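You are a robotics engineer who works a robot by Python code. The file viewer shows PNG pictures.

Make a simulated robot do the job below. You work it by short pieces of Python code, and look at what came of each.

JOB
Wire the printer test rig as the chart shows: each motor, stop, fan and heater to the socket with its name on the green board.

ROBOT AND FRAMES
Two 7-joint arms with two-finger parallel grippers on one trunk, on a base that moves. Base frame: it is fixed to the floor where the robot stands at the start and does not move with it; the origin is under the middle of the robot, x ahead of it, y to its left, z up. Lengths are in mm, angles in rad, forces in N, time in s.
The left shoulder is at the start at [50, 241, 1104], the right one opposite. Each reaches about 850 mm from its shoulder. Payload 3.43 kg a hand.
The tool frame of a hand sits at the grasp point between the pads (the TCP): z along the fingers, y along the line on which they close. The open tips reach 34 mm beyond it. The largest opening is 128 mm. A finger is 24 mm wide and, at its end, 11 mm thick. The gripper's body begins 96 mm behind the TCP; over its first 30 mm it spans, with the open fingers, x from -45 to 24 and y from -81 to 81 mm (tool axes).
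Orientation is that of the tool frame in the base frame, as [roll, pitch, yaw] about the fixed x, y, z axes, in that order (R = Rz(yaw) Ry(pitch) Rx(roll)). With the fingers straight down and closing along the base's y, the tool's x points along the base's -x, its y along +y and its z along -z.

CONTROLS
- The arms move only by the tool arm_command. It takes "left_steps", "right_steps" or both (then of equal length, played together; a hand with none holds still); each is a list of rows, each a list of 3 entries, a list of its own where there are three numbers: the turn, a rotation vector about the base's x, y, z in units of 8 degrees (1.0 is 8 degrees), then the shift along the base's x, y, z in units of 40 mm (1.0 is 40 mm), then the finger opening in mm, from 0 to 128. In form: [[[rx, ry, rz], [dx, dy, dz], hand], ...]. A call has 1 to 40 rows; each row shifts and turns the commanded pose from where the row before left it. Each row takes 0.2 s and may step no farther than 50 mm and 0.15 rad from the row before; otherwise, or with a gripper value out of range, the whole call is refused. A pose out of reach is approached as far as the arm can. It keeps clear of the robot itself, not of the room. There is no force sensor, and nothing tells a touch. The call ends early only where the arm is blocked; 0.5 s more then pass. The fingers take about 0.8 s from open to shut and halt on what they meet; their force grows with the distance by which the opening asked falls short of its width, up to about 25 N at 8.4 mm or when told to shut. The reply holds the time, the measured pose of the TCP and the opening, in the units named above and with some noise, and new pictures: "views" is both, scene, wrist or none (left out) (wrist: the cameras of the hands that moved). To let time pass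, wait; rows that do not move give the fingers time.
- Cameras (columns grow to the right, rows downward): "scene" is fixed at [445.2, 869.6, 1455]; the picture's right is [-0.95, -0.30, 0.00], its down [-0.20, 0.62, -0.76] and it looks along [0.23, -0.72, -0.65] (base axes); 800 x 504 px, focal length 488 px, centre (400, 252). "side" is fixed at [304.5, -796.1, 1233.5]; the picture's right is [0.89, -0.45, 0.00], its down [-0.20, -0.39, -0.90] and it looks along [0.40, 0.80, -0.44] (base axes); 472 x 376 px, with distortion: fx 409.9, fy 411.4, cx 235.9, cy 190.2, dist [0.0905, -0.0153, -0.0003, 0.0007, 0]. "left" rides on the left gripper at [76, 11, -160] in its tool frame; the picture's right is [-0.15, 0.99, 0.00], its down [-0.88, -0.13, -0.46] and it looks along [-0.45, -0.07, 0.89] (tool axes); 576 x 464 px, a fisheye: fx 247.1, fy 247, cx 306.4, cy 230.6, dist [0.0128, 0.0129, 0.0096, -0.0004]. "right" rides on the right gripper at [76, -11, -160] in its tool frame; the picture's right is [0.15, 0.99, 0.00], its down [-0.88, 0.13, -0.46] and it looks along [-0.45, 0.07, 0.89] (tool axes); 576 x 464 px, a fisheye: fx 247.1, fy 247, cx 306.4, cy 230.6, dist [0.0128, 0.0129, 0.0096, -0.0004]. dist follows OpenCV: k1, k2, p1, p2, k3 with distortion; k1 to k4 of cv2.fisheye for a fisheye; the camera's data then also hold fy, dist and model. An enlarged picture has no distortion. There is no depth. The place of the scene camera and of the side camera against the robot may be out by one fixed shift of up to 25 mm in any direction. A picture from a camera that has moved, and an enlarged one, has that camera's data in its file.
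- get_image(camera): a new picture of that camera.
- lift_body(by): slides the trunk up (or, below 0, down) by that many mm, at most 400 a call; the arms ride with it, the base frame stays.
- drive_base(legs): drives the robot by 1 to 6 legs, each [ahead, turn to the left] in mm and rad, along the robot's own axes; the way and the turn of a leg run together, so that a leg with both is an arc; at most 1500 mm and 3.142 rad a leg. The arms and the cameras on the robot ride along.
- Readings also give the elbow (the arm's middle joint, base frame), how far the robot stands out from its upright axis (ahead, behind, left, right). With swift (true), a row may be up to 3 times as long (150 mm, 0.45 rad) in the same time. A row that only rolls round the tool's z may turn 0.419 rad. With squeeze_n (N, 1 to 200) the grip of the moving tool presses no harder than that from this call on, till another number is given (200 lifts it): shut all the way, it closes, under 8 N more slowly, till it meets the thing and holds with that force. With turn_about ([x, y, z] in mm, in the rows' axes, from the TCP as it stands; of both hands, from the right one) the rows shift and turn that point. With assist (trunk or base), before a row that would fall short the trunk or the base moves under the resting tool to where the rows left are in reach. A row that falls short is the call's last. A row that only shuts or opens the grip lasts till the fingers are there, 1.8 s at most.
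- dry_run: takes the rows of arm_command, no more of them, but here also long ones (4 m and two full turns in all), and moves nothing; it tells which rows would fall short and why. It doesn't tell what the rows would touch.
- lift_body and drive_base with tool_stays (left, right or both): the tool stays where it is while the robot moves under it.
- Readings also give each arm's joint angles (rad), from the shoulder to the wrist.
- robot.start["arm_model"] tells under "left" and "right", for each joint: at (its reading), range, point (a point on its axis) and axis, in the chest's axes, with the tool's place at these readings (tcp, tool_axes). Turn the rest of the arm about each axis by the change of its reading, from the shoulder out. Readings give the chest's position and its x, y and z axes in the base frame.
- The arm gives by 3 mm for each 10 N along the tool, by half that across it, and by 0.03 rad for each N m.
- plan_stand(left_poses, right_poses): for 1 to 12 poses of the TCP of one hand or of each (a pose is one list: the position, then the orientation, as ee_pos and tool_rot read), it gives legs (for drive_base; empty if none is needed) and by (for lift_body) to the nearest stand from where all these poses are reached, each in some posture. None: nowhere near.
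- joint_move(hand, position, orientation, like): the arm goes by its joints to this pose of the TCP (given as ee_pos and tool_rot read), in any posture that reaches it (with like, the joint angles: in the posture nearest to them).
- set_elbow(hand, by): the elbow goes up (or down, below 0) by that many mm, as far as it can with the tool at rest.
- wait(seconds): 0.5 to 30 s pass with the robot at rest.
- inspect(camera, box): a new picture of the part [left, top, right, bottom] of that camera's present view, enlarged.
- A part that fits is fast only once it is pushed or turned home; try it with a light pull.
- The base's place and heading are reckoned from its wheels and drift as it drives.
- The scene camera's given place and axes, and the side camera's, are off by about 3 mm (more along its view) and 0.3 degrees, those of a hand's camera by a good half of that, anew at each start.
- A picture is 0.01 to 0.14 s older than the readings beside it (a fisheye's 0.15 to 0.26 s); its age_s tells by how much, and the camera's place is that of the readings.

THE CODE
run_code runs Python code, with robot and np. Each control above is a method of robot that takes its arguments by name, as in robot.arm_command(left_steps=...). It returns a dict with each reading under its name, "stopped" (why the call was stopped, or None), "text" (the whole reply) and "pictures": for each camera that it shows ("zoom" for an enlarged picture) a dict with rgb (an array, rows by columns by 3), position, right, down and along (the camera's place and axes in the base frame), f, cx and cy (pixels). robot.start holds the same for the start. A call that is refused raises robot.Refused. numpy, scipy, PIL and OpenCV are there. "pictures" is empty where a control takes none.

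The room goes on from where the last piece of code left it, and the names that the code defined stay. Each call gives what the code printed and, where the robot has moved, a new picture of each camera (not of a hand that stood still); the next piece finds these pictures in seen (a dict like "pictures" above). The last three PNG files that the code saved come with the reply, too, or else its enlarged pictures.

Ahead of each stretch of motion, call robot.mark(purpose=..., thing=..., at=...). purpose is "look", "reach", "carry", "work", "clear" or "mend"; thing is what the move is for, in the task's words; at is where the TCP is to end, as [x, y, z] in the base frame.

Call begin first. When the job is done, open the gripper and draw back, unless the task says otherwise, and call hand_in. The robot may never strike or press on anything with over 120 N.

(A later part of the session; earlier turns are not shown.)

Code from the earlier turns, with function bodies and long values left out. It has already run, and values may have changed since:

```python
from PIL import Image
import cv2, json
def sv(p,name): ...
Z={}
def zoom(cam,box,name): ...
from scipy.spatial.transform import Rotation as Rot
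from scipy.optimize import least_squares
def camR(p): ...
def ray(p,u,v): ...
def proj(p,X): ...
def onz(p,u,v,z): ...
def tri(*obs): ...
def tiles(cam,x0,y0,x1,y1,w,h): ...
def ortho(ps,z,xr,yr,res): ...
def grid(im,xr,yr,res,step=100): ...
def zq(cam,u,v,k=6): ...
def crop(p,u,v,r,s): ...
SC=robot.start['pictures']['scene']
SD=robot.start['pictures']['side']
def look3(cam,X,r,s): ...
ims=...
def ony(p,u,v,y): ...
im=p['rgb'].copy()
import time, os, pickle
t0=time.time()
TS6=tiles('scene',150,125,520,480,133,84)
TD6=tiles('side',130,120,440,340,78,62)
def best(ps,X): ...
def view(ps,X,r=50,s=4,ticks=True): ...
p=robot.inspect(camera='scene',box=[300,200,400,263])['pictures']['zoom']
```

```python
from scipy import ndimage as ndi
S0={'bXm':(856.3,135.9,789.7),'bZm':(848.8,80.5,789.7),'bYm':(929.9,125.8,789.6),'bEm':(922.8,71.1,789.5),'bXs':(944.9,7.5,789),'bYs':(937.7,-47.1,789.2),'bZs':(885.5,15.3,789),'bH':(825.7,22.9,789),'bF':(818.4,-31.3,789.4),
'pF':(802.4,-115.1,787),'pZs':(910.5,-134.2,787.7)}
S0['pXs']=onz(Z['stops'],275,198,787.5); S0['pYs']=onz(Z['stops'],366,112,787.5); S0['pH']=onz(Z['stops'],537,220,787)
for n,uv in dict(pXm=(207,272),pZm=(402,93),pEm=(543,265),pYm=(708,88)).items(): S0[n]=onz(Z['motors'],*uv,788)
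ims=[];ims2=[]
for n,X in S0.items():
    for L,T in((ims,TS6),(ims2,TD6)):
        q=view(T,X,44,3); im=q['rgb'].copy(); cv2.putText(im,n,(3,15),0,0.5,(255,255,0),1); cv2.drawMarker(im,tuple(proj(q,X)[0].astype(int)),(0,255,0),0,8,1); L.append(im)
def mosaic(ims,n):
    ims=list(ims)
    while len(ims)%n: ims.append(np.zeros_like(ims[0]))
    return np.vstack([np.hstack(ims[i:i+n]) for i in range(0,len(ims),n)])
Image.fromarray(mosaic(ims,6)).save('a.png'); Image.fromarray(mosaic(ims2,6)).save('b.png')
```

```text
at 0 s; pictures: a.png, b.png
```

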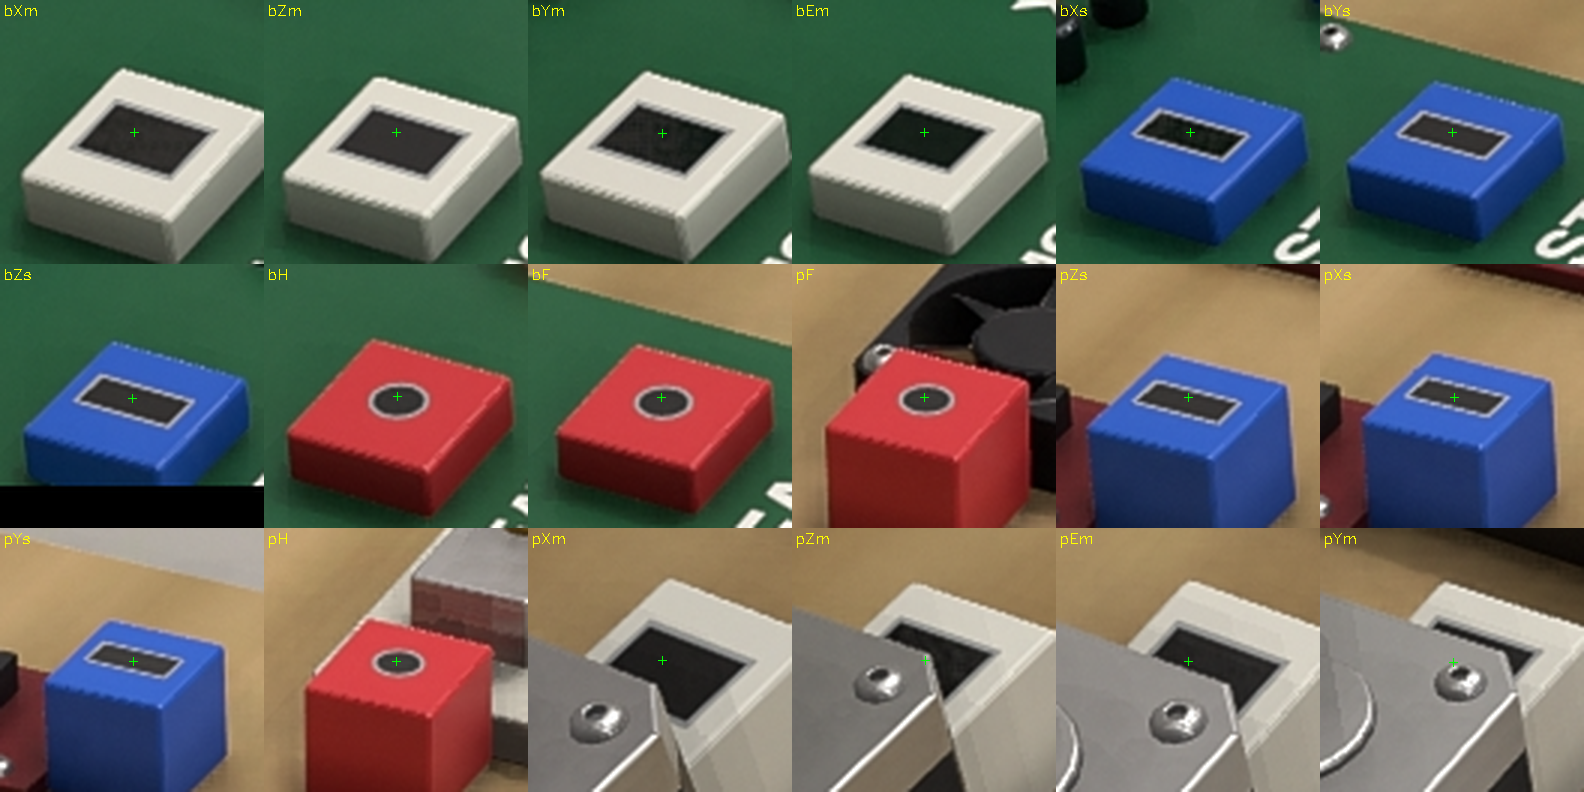

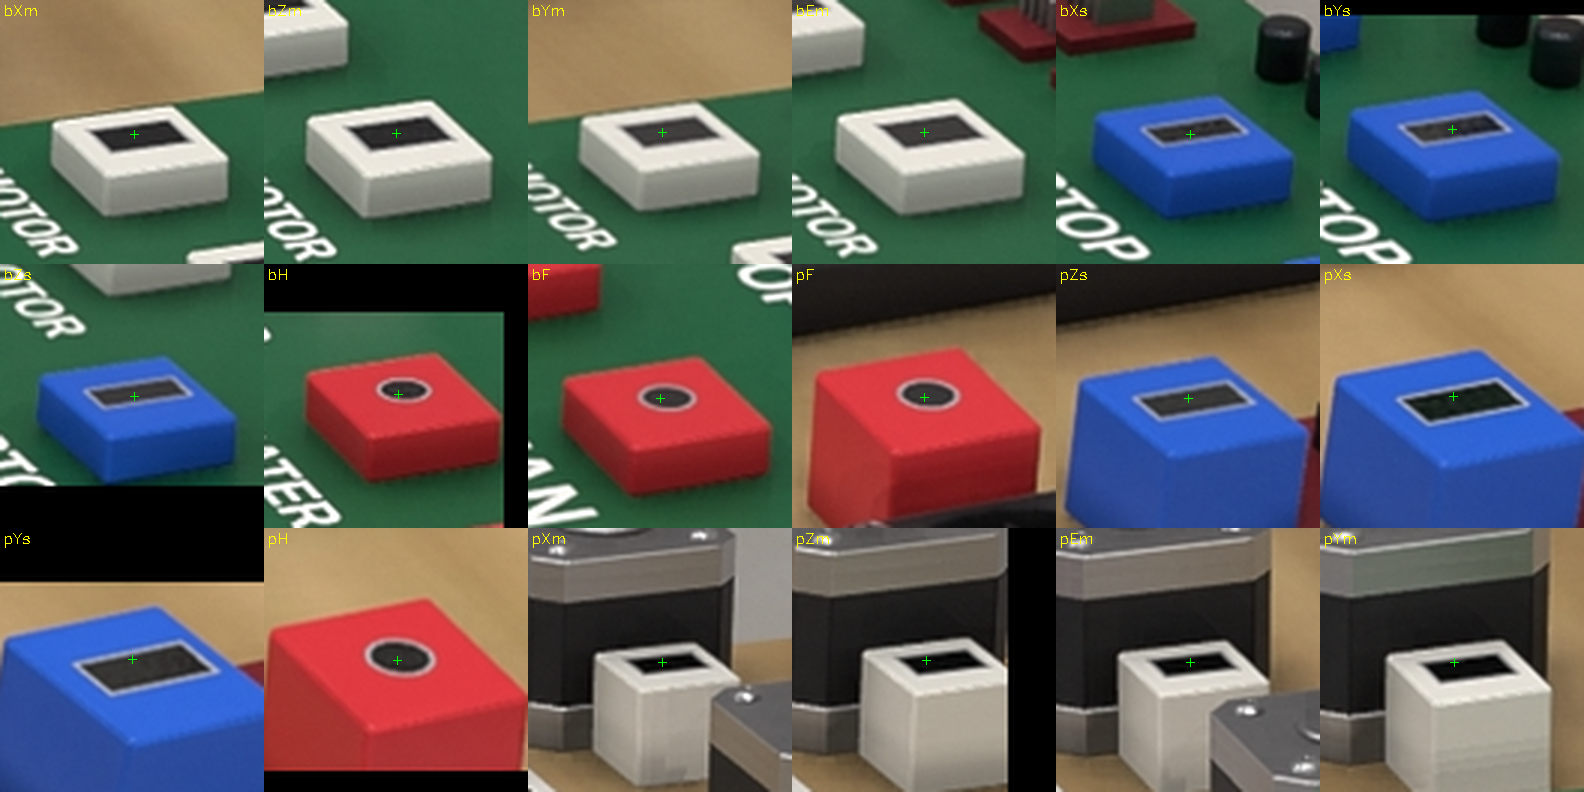

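```python
def hole(p,X,rad_mm=11,dbg=None):
    # centroid of the dark hole near 3D point X; returns continuous pixel coords
    u,v=proj(p,X)[0]; dist=(np.array(X)-p['position'])@np.array(p['along']); r=int(rad_mm*p['f']/dist*1.3)+3
    u0,v0=int(u-r),int(v-r); s=4
    im=np.array(Image.fromarray(p['rgb']).crop((u0,v0,u0+2*r,v0+2*r)).resize((2*r*s,2*r*s),Image.BICUBIC)).astype(float)
    g=im.max(2); g=ndi.gaussian_filter(g,1.5)
    c=r*s; k=int(r*s*0.25); sub=g[c-k:c+k,c-k:c+k]; lo=np.percentile(sub,15)
    hi=np.percentile(g[c-3*k:c+3*k,c-3*k:c+3*k],80); th=lo+0.4*(hi-lo)
    lab,n=ndi.label(g<th); ids=lab[c-k:c+k,c-k:c+k]; ids=ids[ids>0]
    if len(ids)==0: return None
    m=ndi.binary_fill_holes(lab==np.bincount(ids).argmax()); ys,xs=np.nonzero(m)
    if dbg is not None:
        d=im.astype(np.uint8).copy(); d[m^ndi.binary_erosion(m)]=(0,255,0); dbg.append(cv2.resize(d,(260,260),interpolation=cv2.INTER_AREA))
    return np.array([u0+(xs.mean()+.5)/s,v0+(ys.mean()+.5)/s]),np.c_[u0+(xs+.5)/s,v0+(ys+.5)/s]
OBS={}; dbg=[]; HM={}
for n,X in S0.items():
    for cam,T in(('scene',TS6),('side',TD6)):
        if cam=='scene' and n in('pXm','pZm','pEm','pYm'): continue
        p=best(T,X)[1]; c,pts=hole(p,X,dbg=dbg); OBS[n,cam]=(p,c); HM[n,cam]=pts
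Image.fromarray(mosaic(dbg,7)).save('a.png')
TH=np.radians(-7.4)
def uvax(th): return np.array([-np.sin(th),np.cos(th),0]),np.array([np.cos(th),np.sin(th),0])
U,V=uvax(TH)
for n in S0:
    if (n,'scene') in OBS:
        X,e=tri(*[(OBS[n,c][0],*OBS[n,c][1]) for c in('scene','side')]); 
        p=OBS[n,'scene'][0]; P=np.array([onz(p,*a,X[2]) for a in HM[n,'scene'][::7]])
        print(n,X,e,'u,v',round(X@U,2),round(X@V,2),'size',np.round(np.sqrt(12)*np.array([(P@U).std(),(P@V).std()]),2))
```

```text
bXm [856.18 135.39 789.06] [0.8, 0.8] u,v 244.53 831.61 size [ 9.08 13.11]
bZm [848.89  80.76 789.08] [0.73, 0.73] u,v 189.42 831.42 size [ 9.13 13.1 ]
bYm [930.69 125.65 789.11] [0.66, 0.66] u,v 244.48 906.75 size [ 9.04 13.08]
bEm [923.4   71.02 789.12] [0.6, 0.6] u,v 189.36 906.56 size [ 9.08 12.99]
bXs [945.19   7.6  789.14] [0.47, 0.47] u,v 129.28 936.34 size [ 5.22 12.89]
bYs [937.89 -47.03 789.07] [0.35, 0.35] u,v 74.16 936.13 size [ 5.29 12.98]
bZs [885.6   15.38 789.14] [0.58, 0.58] u,v 129.31 876.24 size [ 5.34 13.07]
bH [826.04  23.07 789.05] [0.66, 0.66] u,v 129.27 816.18 size [5.38 5.46]
bF [818.76 -31.48 789.04] [0.6, 0.6] u,v 74.23 815.99 size [5.25 5.52]
pF [ 802.53 -115.14  787.07] [0.5, 0.5] u,v -10.82 810.67 size [5.22 5.52]
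pZs [ 911.04 -134.3   787.08] [0.27, 0.27] u,v -15.84 920.75 size [ 5.15 12.99]
pXs [ 899.74 -218.51  787.12] [0.21, 0.21] u,v -100.81 920.39 size [ 5.08 12.96]
pYs [ 888.47 -302.79  787.03] [0.05, 0.05] u,v -185.83 920.07 size [ 5.03 12.84]
pH [ 786.62 -234.06  787.09] [0.38, 0.38] u,v -130.79 810.22 size [5.14 5.45]
at 0 s; pictures: a.png
```

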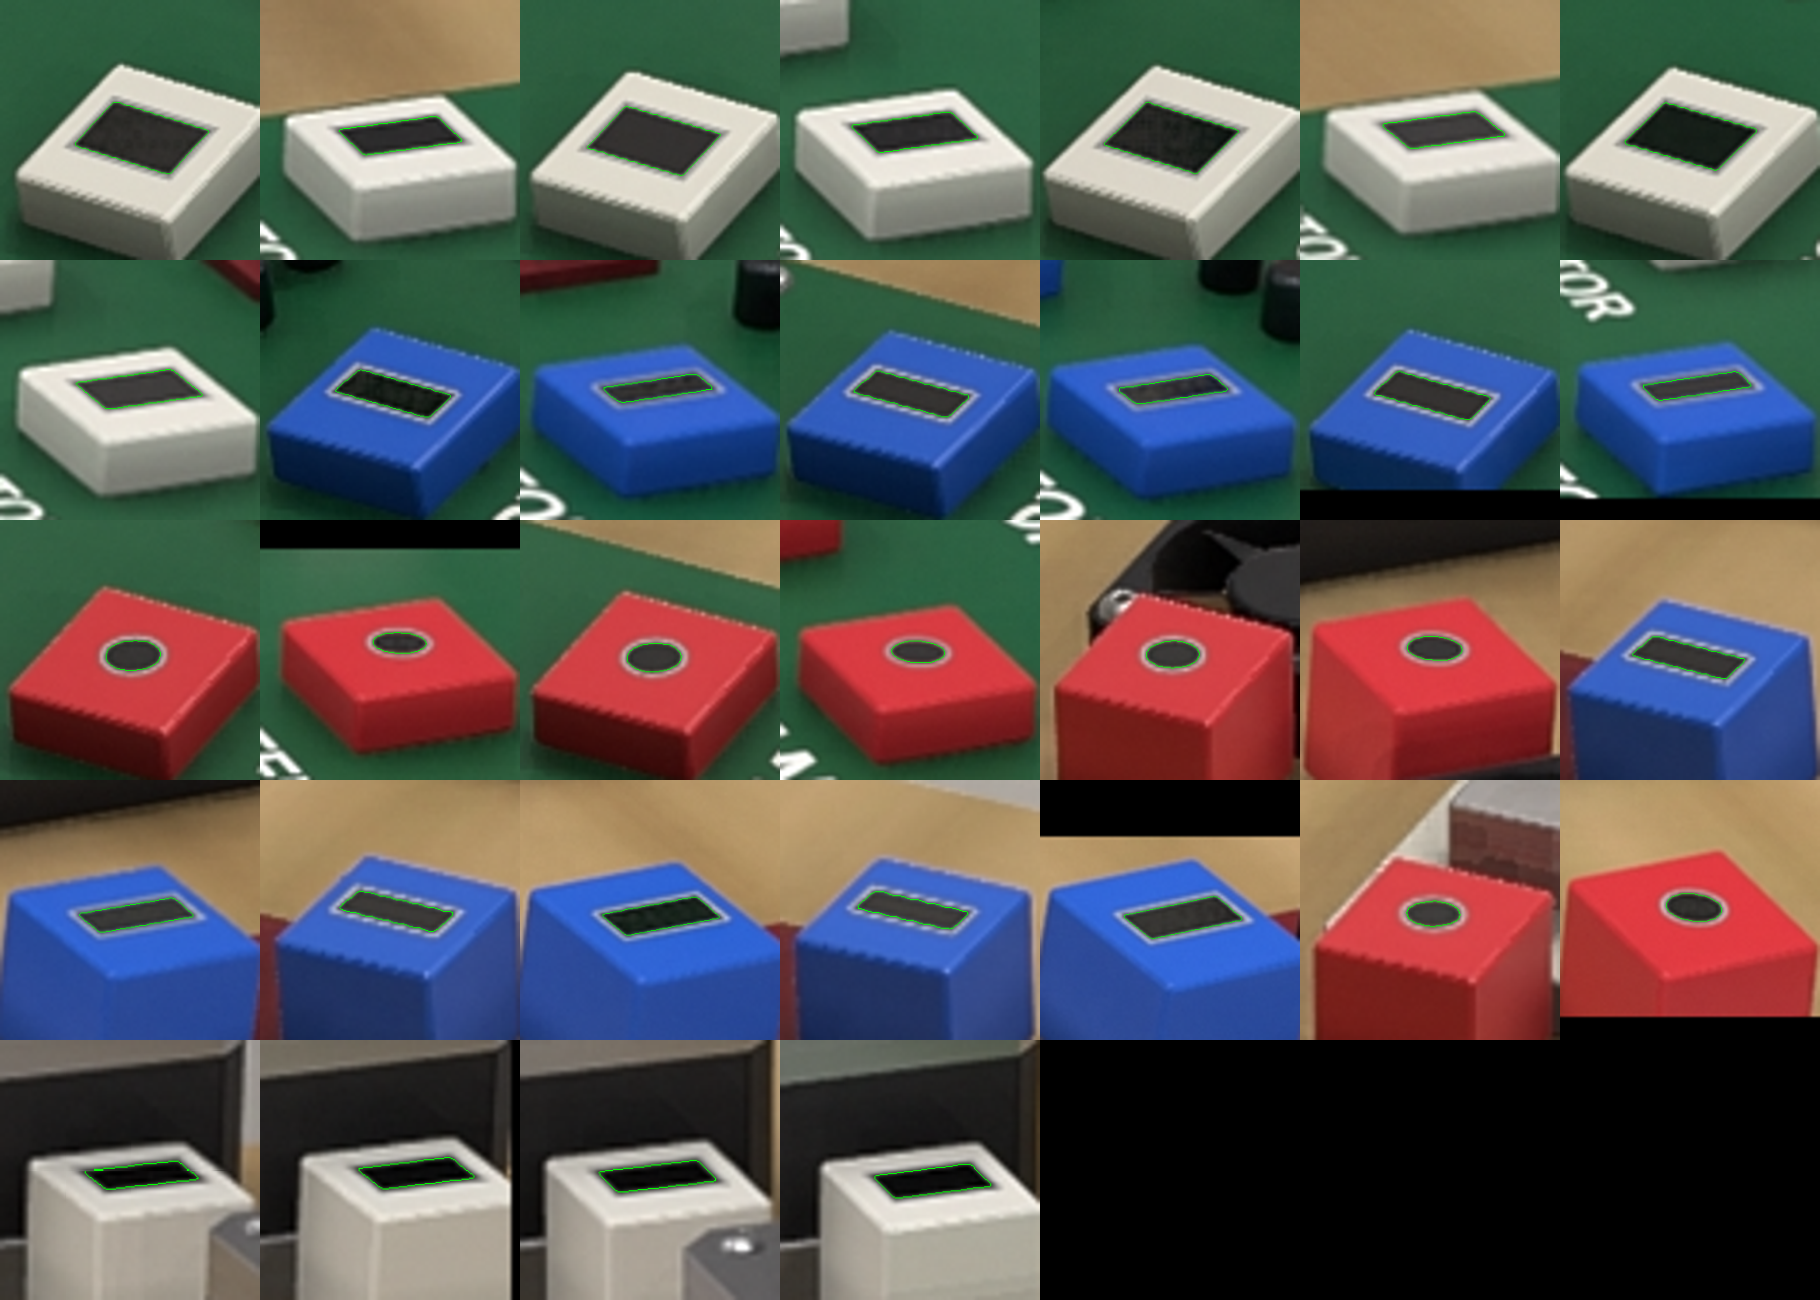

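```python
# rig frame: a = away from robot (v), b = to the left (u), z up; origin at board FAN socket
M={'bF':(0,0,0),'bH':(0,55,0),'bZs':(60,55,0),'bXs':(120,55,0),'bYs':(120,0,0),'bZm':(15,115,0),'bXm':(15,170,0),'bEm':(90,115,0),'bYm':(90,170,0),
'pF':(-5,-85,-2),'pH':(-5,-205,-2),'pZs':(105,-90,-2),'pXs':(105,-175,-2),'pYs':(105,-260,-2)}
M={k:np.array(v,float) for k,v in M.items()}
def T_(R=None,t=(0,0,0)):
    T=np.eye(4); 
    if R is not None: T[:3,:3]=R
    T[:3,3]=t; return T
def Rz(a): return Rot.from_euler('z',a).as_matrix()
def Rx(a): return Rot.from_euler('x',a).as_matrix()
def Ry(a): return Rot.from_euler('y',a).as_matrix()
def ap(T,X): return np.array(X,float)@T[:3,:3].T+T[:3,3]
inv=np.linalg.inv
def se3(x): return T_(Rot.from_rotvec(x[3:6]).as_matrix(),x[:3])
def camT(p): 
    u_,s_,vt=np.linalg.svd(camR(p).T); return T_(u_@vt,p['position'])
def withT(p,T):
    q=dict(p); q['position']=T[:3,3].copy(); q['right'],q['down'],q['along']=T[:3,0].copy(),T[:3,1].copy(),T[:3,2].copy(); return q
W0=T_(Rz(np.radians(-7.6)),(818.76,-31.48,789.07))   # rig -> base as the fixed cameras tell it
CT={}
for cam,base in(('scene',SC),('side',SD)):
    T0=inv(W0)@camT(base)
    def res(x):
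        T=T0@se3(x); r=[(proj(withT(OBS[n,cam][0],T),M[n])[0]-OBS[n,cam][1])/0.15 for n in M]
        return np.r_[np.concatenate(r),x[:3]/4,x[3:]/0.006]
    s=least_squares(res,np.zeros(6),x_scale=[1,1,1,.001,.001,.001]); CT[cam]=T0@se3(s.x); print(cam,s.x[:3],np.degrees(s.x[3:]),'rms px',np.sqrt(np.mean((s.fun[:-6]*.15)**2)))
RS6=[withT(p,CT['scene']) for p in TS6]; RD6=[withT(p,CT['side']) for p in TD6]
for n in('pXm','pZm','pEm','pYm'):
    print(n,onz(withT(OBS[n,'side'][0],CT['side']),*OBS[n,'side'][1],-2))
xr,yr=(-330,200),(-420,620)
im=ortho(RS6,-30,xr,yr,0.6); Image.fromarray(grid(im,xr,yr,0.6)).save('a.png')
```

```text
scene [-3.49  0.05  4.04] [0.05 0.13 0.04] rms px 0.03297048880362751
side [-1.13 -2.47 -2.42] [-0.16  0.02  0.01] rms px 0.08462684182494101
pXm [114.9  419.89  -2.  ]
pZm [114.95 299.99  -2.  ]
pEm [ -5.08 359.95  -2.  ]
pYm [ -5.08 239.98  -2.  ]
at 0 s; pictures: a.png
```

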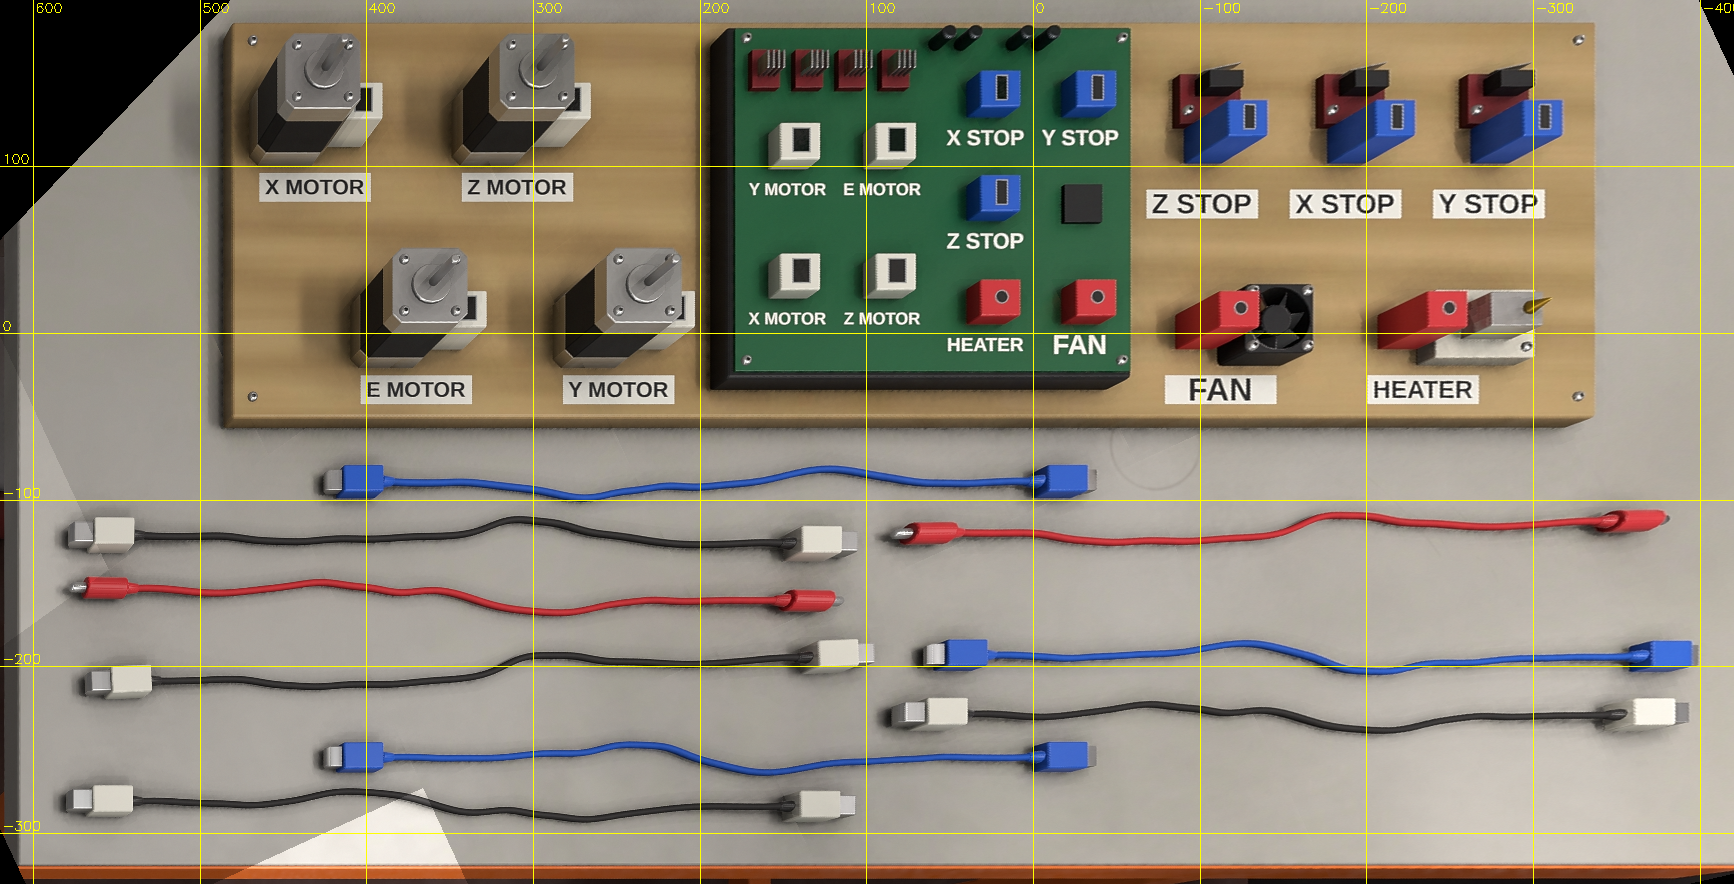

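```python
M.update({'pXm':np.array([115,420,-2.]),'pZm':np.array([115,300,-2.]),'pEm':np.array([-5,360,-2.]),'pYm':np.array([-5,240,-2.])})
def fz(cam,X,r=70,s=4,k=6):
    base=withT({'scene':SC,'side':SD}[cam],CT[cam]); u,v=proj(base,X)[0]; p=withT(zq(cam,u,v,k),CT[cam]); return view([p],X,r,s)
def ticks(im,step=50):
    im=im.copy()
    for x in range(0,im.shape[1],step):
        cv2.line(im,(x,0),(x,6),(255,255,0),1)
        if x%100==0: cv2.putText(im,str(x),(x+2,18),0,0.4,(255,255,0),1)
    for y in range(0,im.shape[0],step):
        cv2.line(im,(0,y),(6,y),(255,255,0),1)
        if y%100==0: cv2.putText(im,str(y),(8,y+4),0,0.4,(255,255,0),1)
    return im
Q=[fz(c,X,66,4) for c in('scene','side') for X in[(-228,58,-30),(-193,43,-30),(-120,62,-30)]]
Image.fromarray(mosaic([q['rgb'] for q in Q],3)).save('a.png')
Q2=[fz(c,X,66,4) for c in('scene','side') for X in[(-228,-368,-30),(-193,-378,-30),(-113,-363,-30)]]
Image.fromarray(mosaic([q['rgb'] for q in Q2],3)).save('b.png')
```

```text
at 0 s; pictures: a.png, b.png
```

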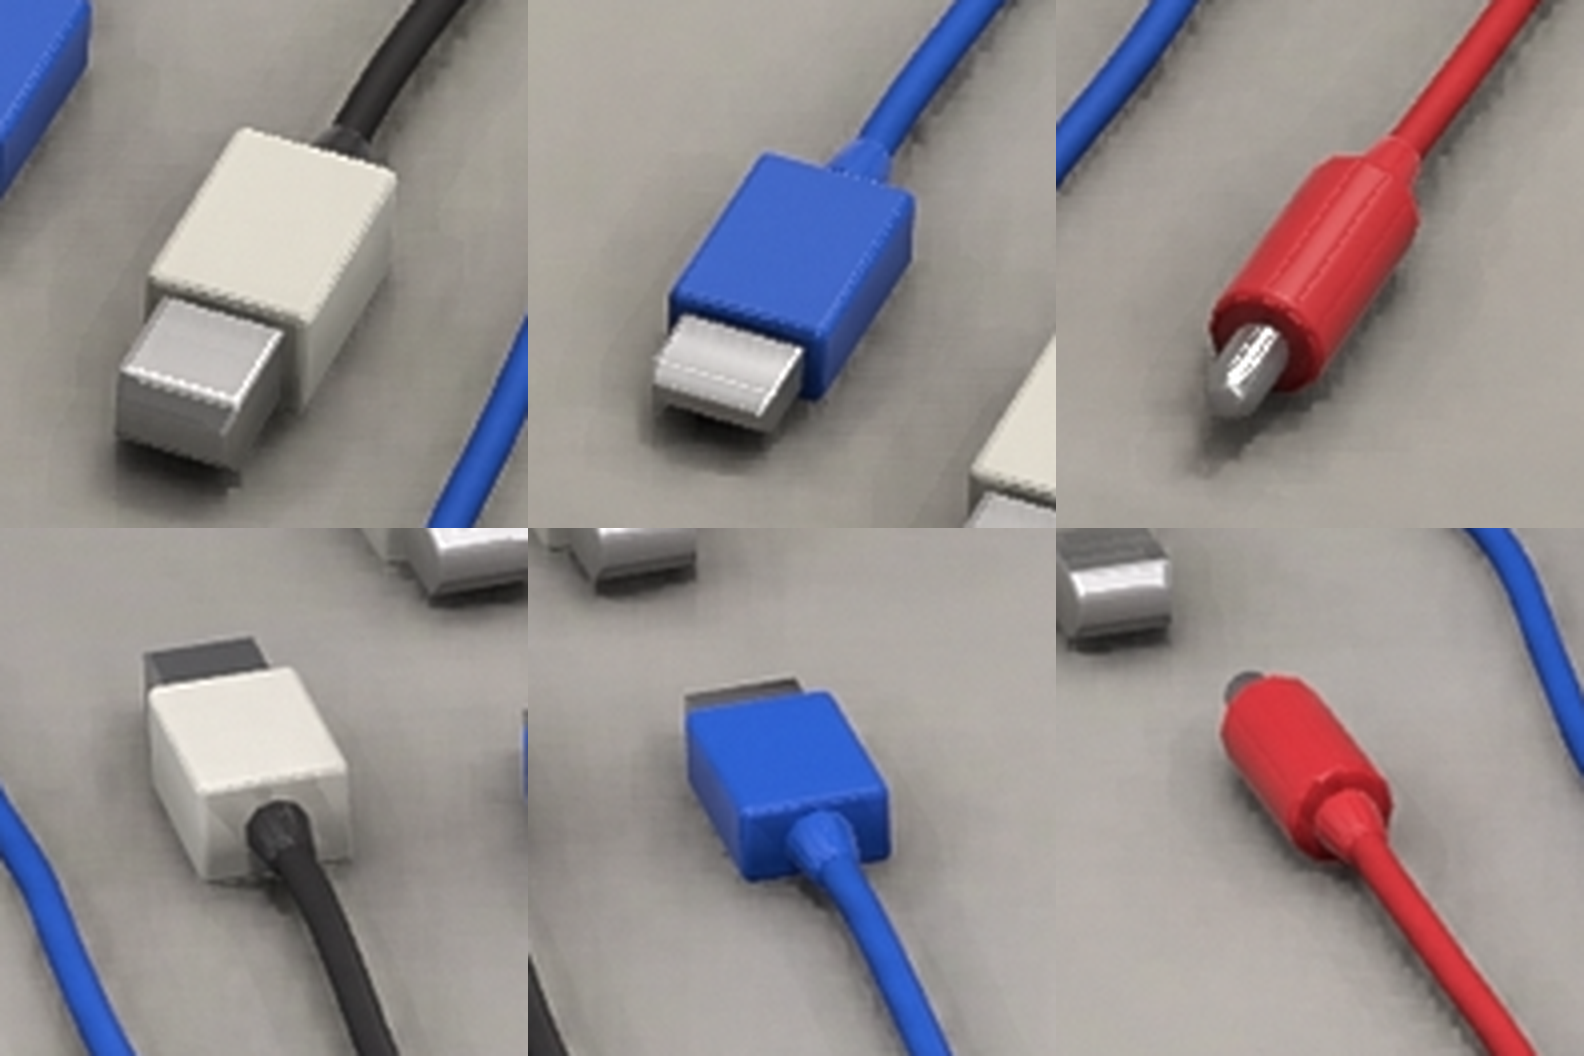

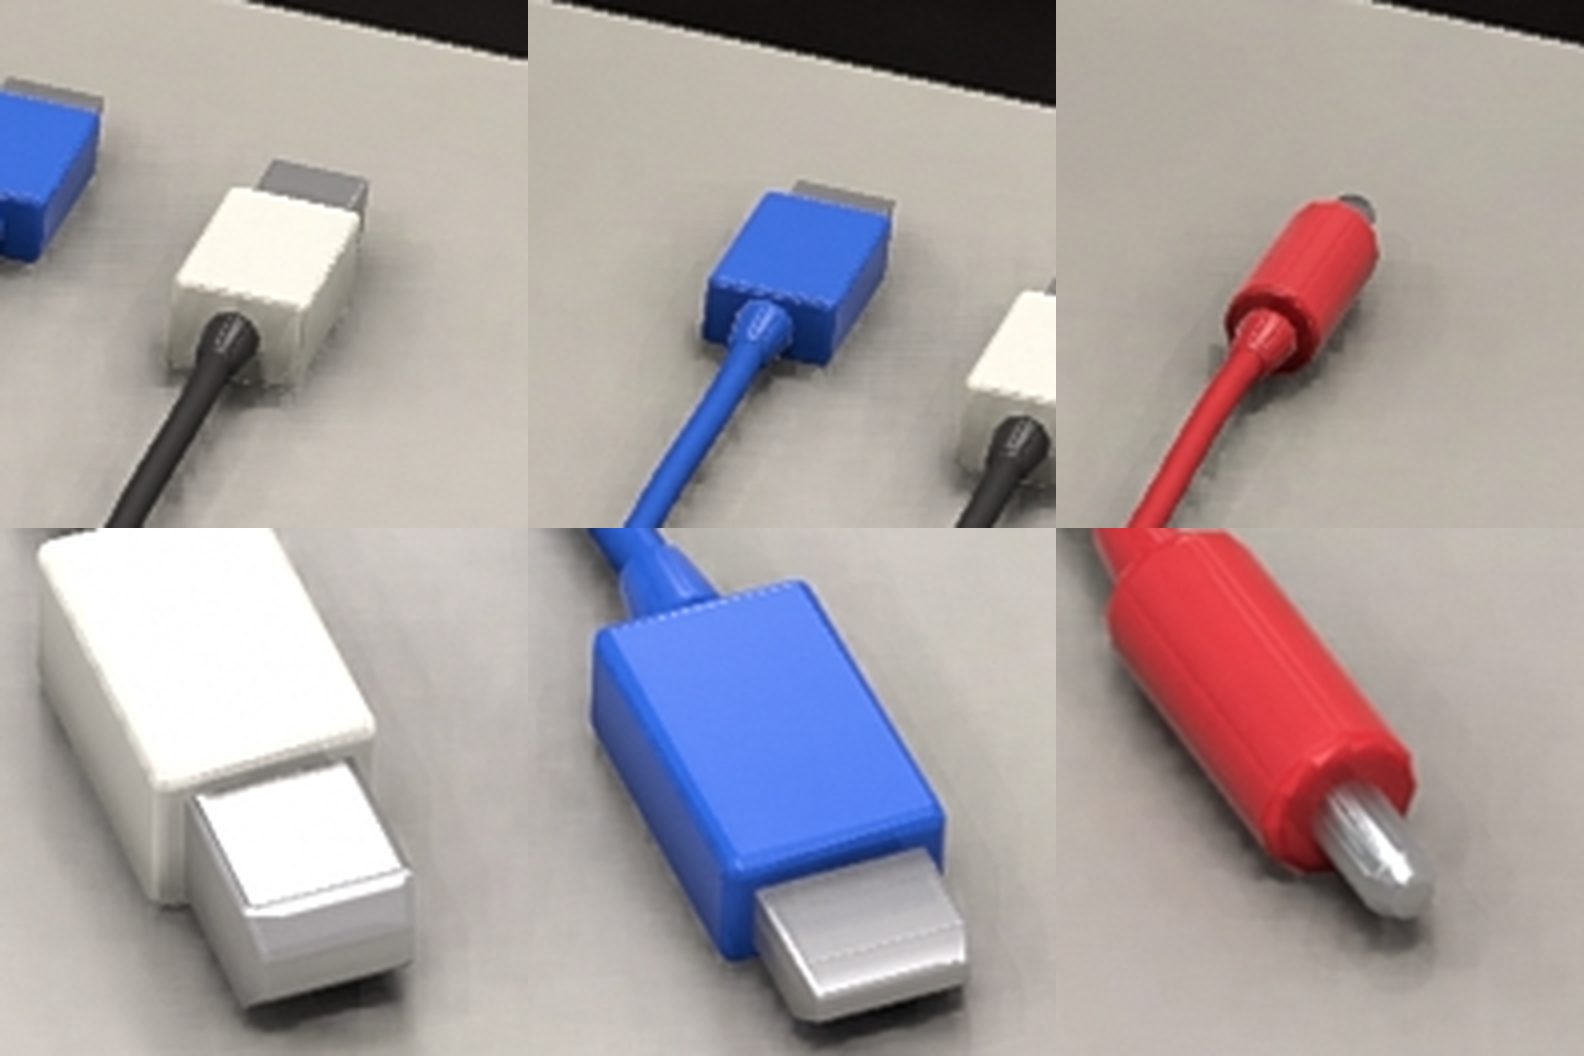

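```python
def mo(Qs,x,y,n=3,w=528): 
    i=int(y//w)*n+int(x//w); return (Qs[i],x%w,y%w)
def t2(Qs,a,b,name=''): 
    X,e=tri(mo(Qs,*a),mo(Qs,*b)); print(name,X,e); return X
t2(Q,(147,272),(293,666),'w front far'); t2(Q,(307,317),(146,688),'w front near'); t2(Q,(399,172),(201,791),'w back near'); t2(Q,(243,125),(349,768),'w back far')
t2(Q,(302,413),(154,775),'w bottom front near');t2(Q,(389,266),(201,884),'w bottom back near')
t2(Q,(669,292),(831,690),'b front far'); t2(Q,(824,336),(684,711),'b front near'); t2(Q,(916,194),(741,816),'b back near'); t2(Q,(762,151),(891,792),'b back far')
t2(Q,(911,258),(742,882),'b bottom back near')
t2(Q2,(361,210),(155,787),'w2 front near'); t2(Q2,(231,186),(378,723),'w2 front far'); t2(Q2,(304,306),(37,547),'w2 back near');t2(Q2,(352,290),(155,905),'w2 bot front near')
t2(Q2,(367,180),(242,910),'w2 nose top near')
t2(Q2,(892,215),(724,872),'b2 front near'); t2(Q2,(768,190),(946,812),'b2 front far'); t2(Q2,(834,303),(591,632),'b2 back near'); t2(Q2,(829,367),(591,720),'b2 bot back near')
t2(Q2,(894,202),(813,969),'b2 nose top near')
# nose tips on centre plane
def onplane(p,u,v,n,d):
    o,r=ray(p,u,v); n=np.array(n,float); return o+r*(d-n@o)/(n@r)
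Q3=[fz(c,X,88,3) for c in('scene','side') for X in[(-5,270,15),(-5,-235,0),(115,-175,-2)]]
Image.fromarray(mosaic([q['rgb'] for q in Q3],3)).save('a.png')
```

```text
w front far [-221.43   71.47  -22.6 ] [0.07, 0.07]
w front near [-236.95   71.4   -22.48] [0.15, 0.15]
w back near [-236.78   47.99  -22.97] [0.16, 0.16]
w back far [-221.41   47.79  -22.88] [0.16, 0.16]
w bottom front near [-236.98   71.97  -33.18] [0.28, 0.28]
w bottom back near [-237.02   48.58  -33.87] [0.08, 0.08]
b front far [-185.34   56.06  -25.84] [0.11, 0.11]
b front near [-201.01   56.19  -25.65] [0.02, 0.02]
b back near [-200.99   32.72  -26.01] [0.1, 0.1]
b back far [-185.27   32.74  -26.05] [0.0, 0.0]
b bottom back near [-201.05   32.9   -33.69] [0.19, 0.19]
w2 front near [-237.33 -372.08  -22.62] [0.24, 0.24]
w2 front far [-221.67 -371.42  -22.73] [0.0, 0.0]
w2 back near [-237.21 -348.46  -22.92] [0.13, 0.13]
w2 bot front near [-237.47 -372.08  -33.04] [0.03, 0.03]
w2 nose top near [-235.25 -382.43  -24.4 ] [0.12, 0.12]
b2 front near [-201.84 -387.02  -25.66] [0.28, 0.28]
b2 front far [-186.29 -386.91  -25.72] [0.05, 0.05]
b2 back near [-201.68 -364.02  -25.63] [0.23, 0.23]
b2 bot back near [-201.75 -363.89  -33.8 ] [0.2, 0.2]
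b2 nose top near [-199.46 -394.79  -28.  ] [0.37, 0.37]
at 0 s; pictures: a.png
```

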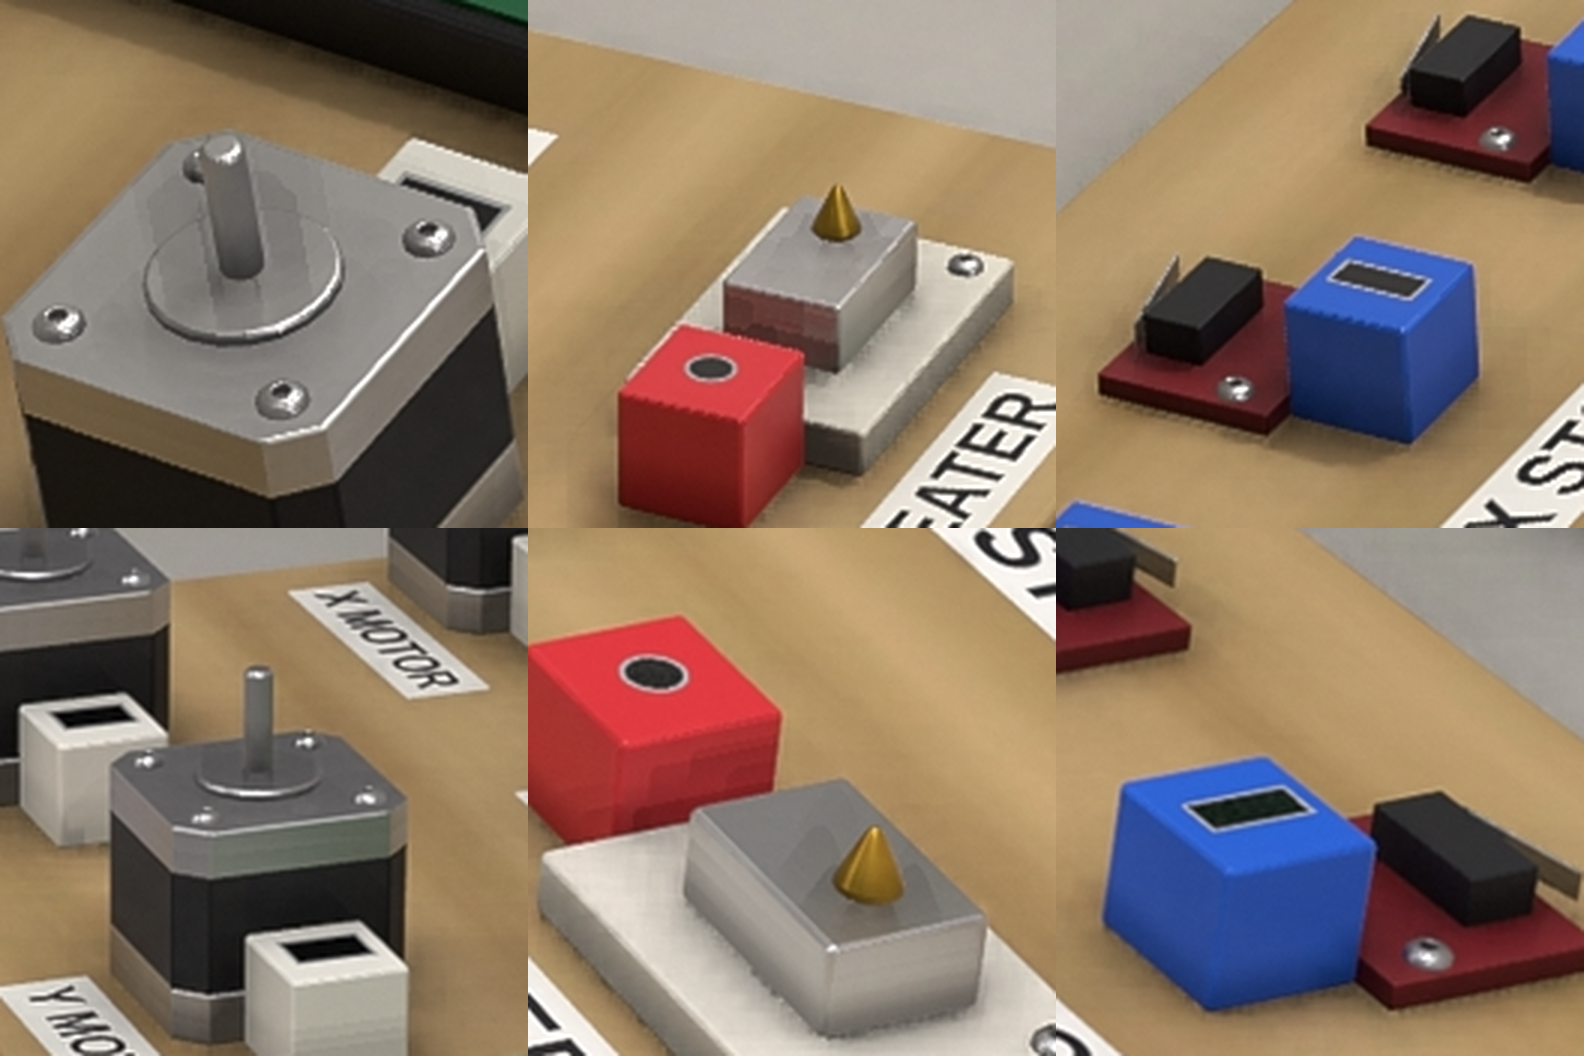

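```python
t2(Q3,(224,146),(259,671),'shaft top'); t2(Q3,(428,233),(205,816),'motor screw'); t2(Q3,(838,185),(875,826),'nozzle'); t2(Q3,(915,224),(831,948),'heater block')
ZT=-34.0
# plug frame: origin at centre of the body's front face, z along the nose, y across (wide), x = up when lying
DIM={'w':dict(W=16,H=11,L=24,nw=12,nh=8,nl=12),'b':dict(W=16,H=8,L=24,nw=12,nh=4.5,nl=9.5),'r':dict(W=11,H=11,L=24,nw=5.5,nh=5.5,nl=11)}
def boxe(x,y,z0,z1,x1=None,y1=None):
    x1=x if x1 is None else x1; y1=y if y1 is None else y1
    c=[(-1,-1),(1,-1),(1,1),(-1,1)]; A=[(a*x,b*y,z0) for a,b in c]; B=[(a*x1,b*y1,z1) for a,b in c]
    return [(A[i],A[(i+1)%4]) for i in range(4)]+[(B[i],B[(i+1)%4]) for i in range(4)]+[(A[i],B[i]) for i in range(4)]
def ring(r,z,n=24): 
    P=[(r*np.cos(t),r*np.sin(t),z) for t in np.arange(n)*2*np.pi/n]; return [(P[i],P[(i+1)%n]) for i in range(n)]
def wire(k):
    d=DIM[k]
    if k=='r': return ring(d['W']/2,0)+ring(d['W']/2,-d['L'])+ring(d['nw']/2,0)+ring(d['nw']/2,d['nl']-2)+ring(d['nw']/2-1.2,d['nl'])
    return boxe(d['H']/2,d['W']/2,-d['L'],0)+boxe(d['nh']/2,d['nw']/2,0,d['nl']-2)+boxe(d['nh']/2,d['nw']/2,d['nl']-2,d['nl'],d['nh']/2-1.2,d['nw']/2-1.2)
def draw(im,p,T,E,col=(0,255,0)):
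    for a,b in E:
        uv=proj(p,ap(T,[a,b]))-0.5
        if np.abs(uv).max()<1e4: cv2.line(im,tuple((uv[0]*16).astype(int)),tuple((uv[1]*16).astype(int)),col,1,cv2.LINE_AA,4)
    return im
def lieT(k,a,b,sg,yaw=0,pitch=0,dz=0):
    z=np.array([0,sg,0.]); x=np.array([0,0,1.]); R=np.c_[x,np.cross(z,x),z]
    return T_(Rz(yaw)@R@Ry(pitch),(a,b,ZT+DIM[k]['H']/2+dz))
ims=[]
for Qs,sg,L in((Q,1,[('w',-229.2,71.8),('b',-193.2,56.3),('r',-120.5,74)]),(Q2,-1,[('w',-229.4,-372),('b',-194,-387.4),('r',-113.5,-372)])):
    ims=[]
    for i,q in enumerate(Qs):
        k,a,b=L[i%3]; ims.append(draw(q['rgb'].copy(),q,lieT(k,a,b,sg,0,0.02,0.5),wire(k)))
    Image.fromarray(mosaic(ims,3)).save('a.png' if sg>0 else 'b.png')
```

```text
shaft top [ -5.1  273.61  35.4 ] [0.02, 0.02]
motor screw [-19.55 259.37  16.49] [0.2, 0.2]
nozzle [  -5.09 -250.96    5.77] [0.04, 0.04]
heater block [ -14.47 -259.13   -2.78] [0.08, 0.08]
at 0 s; pictures: a.png, b.png
```

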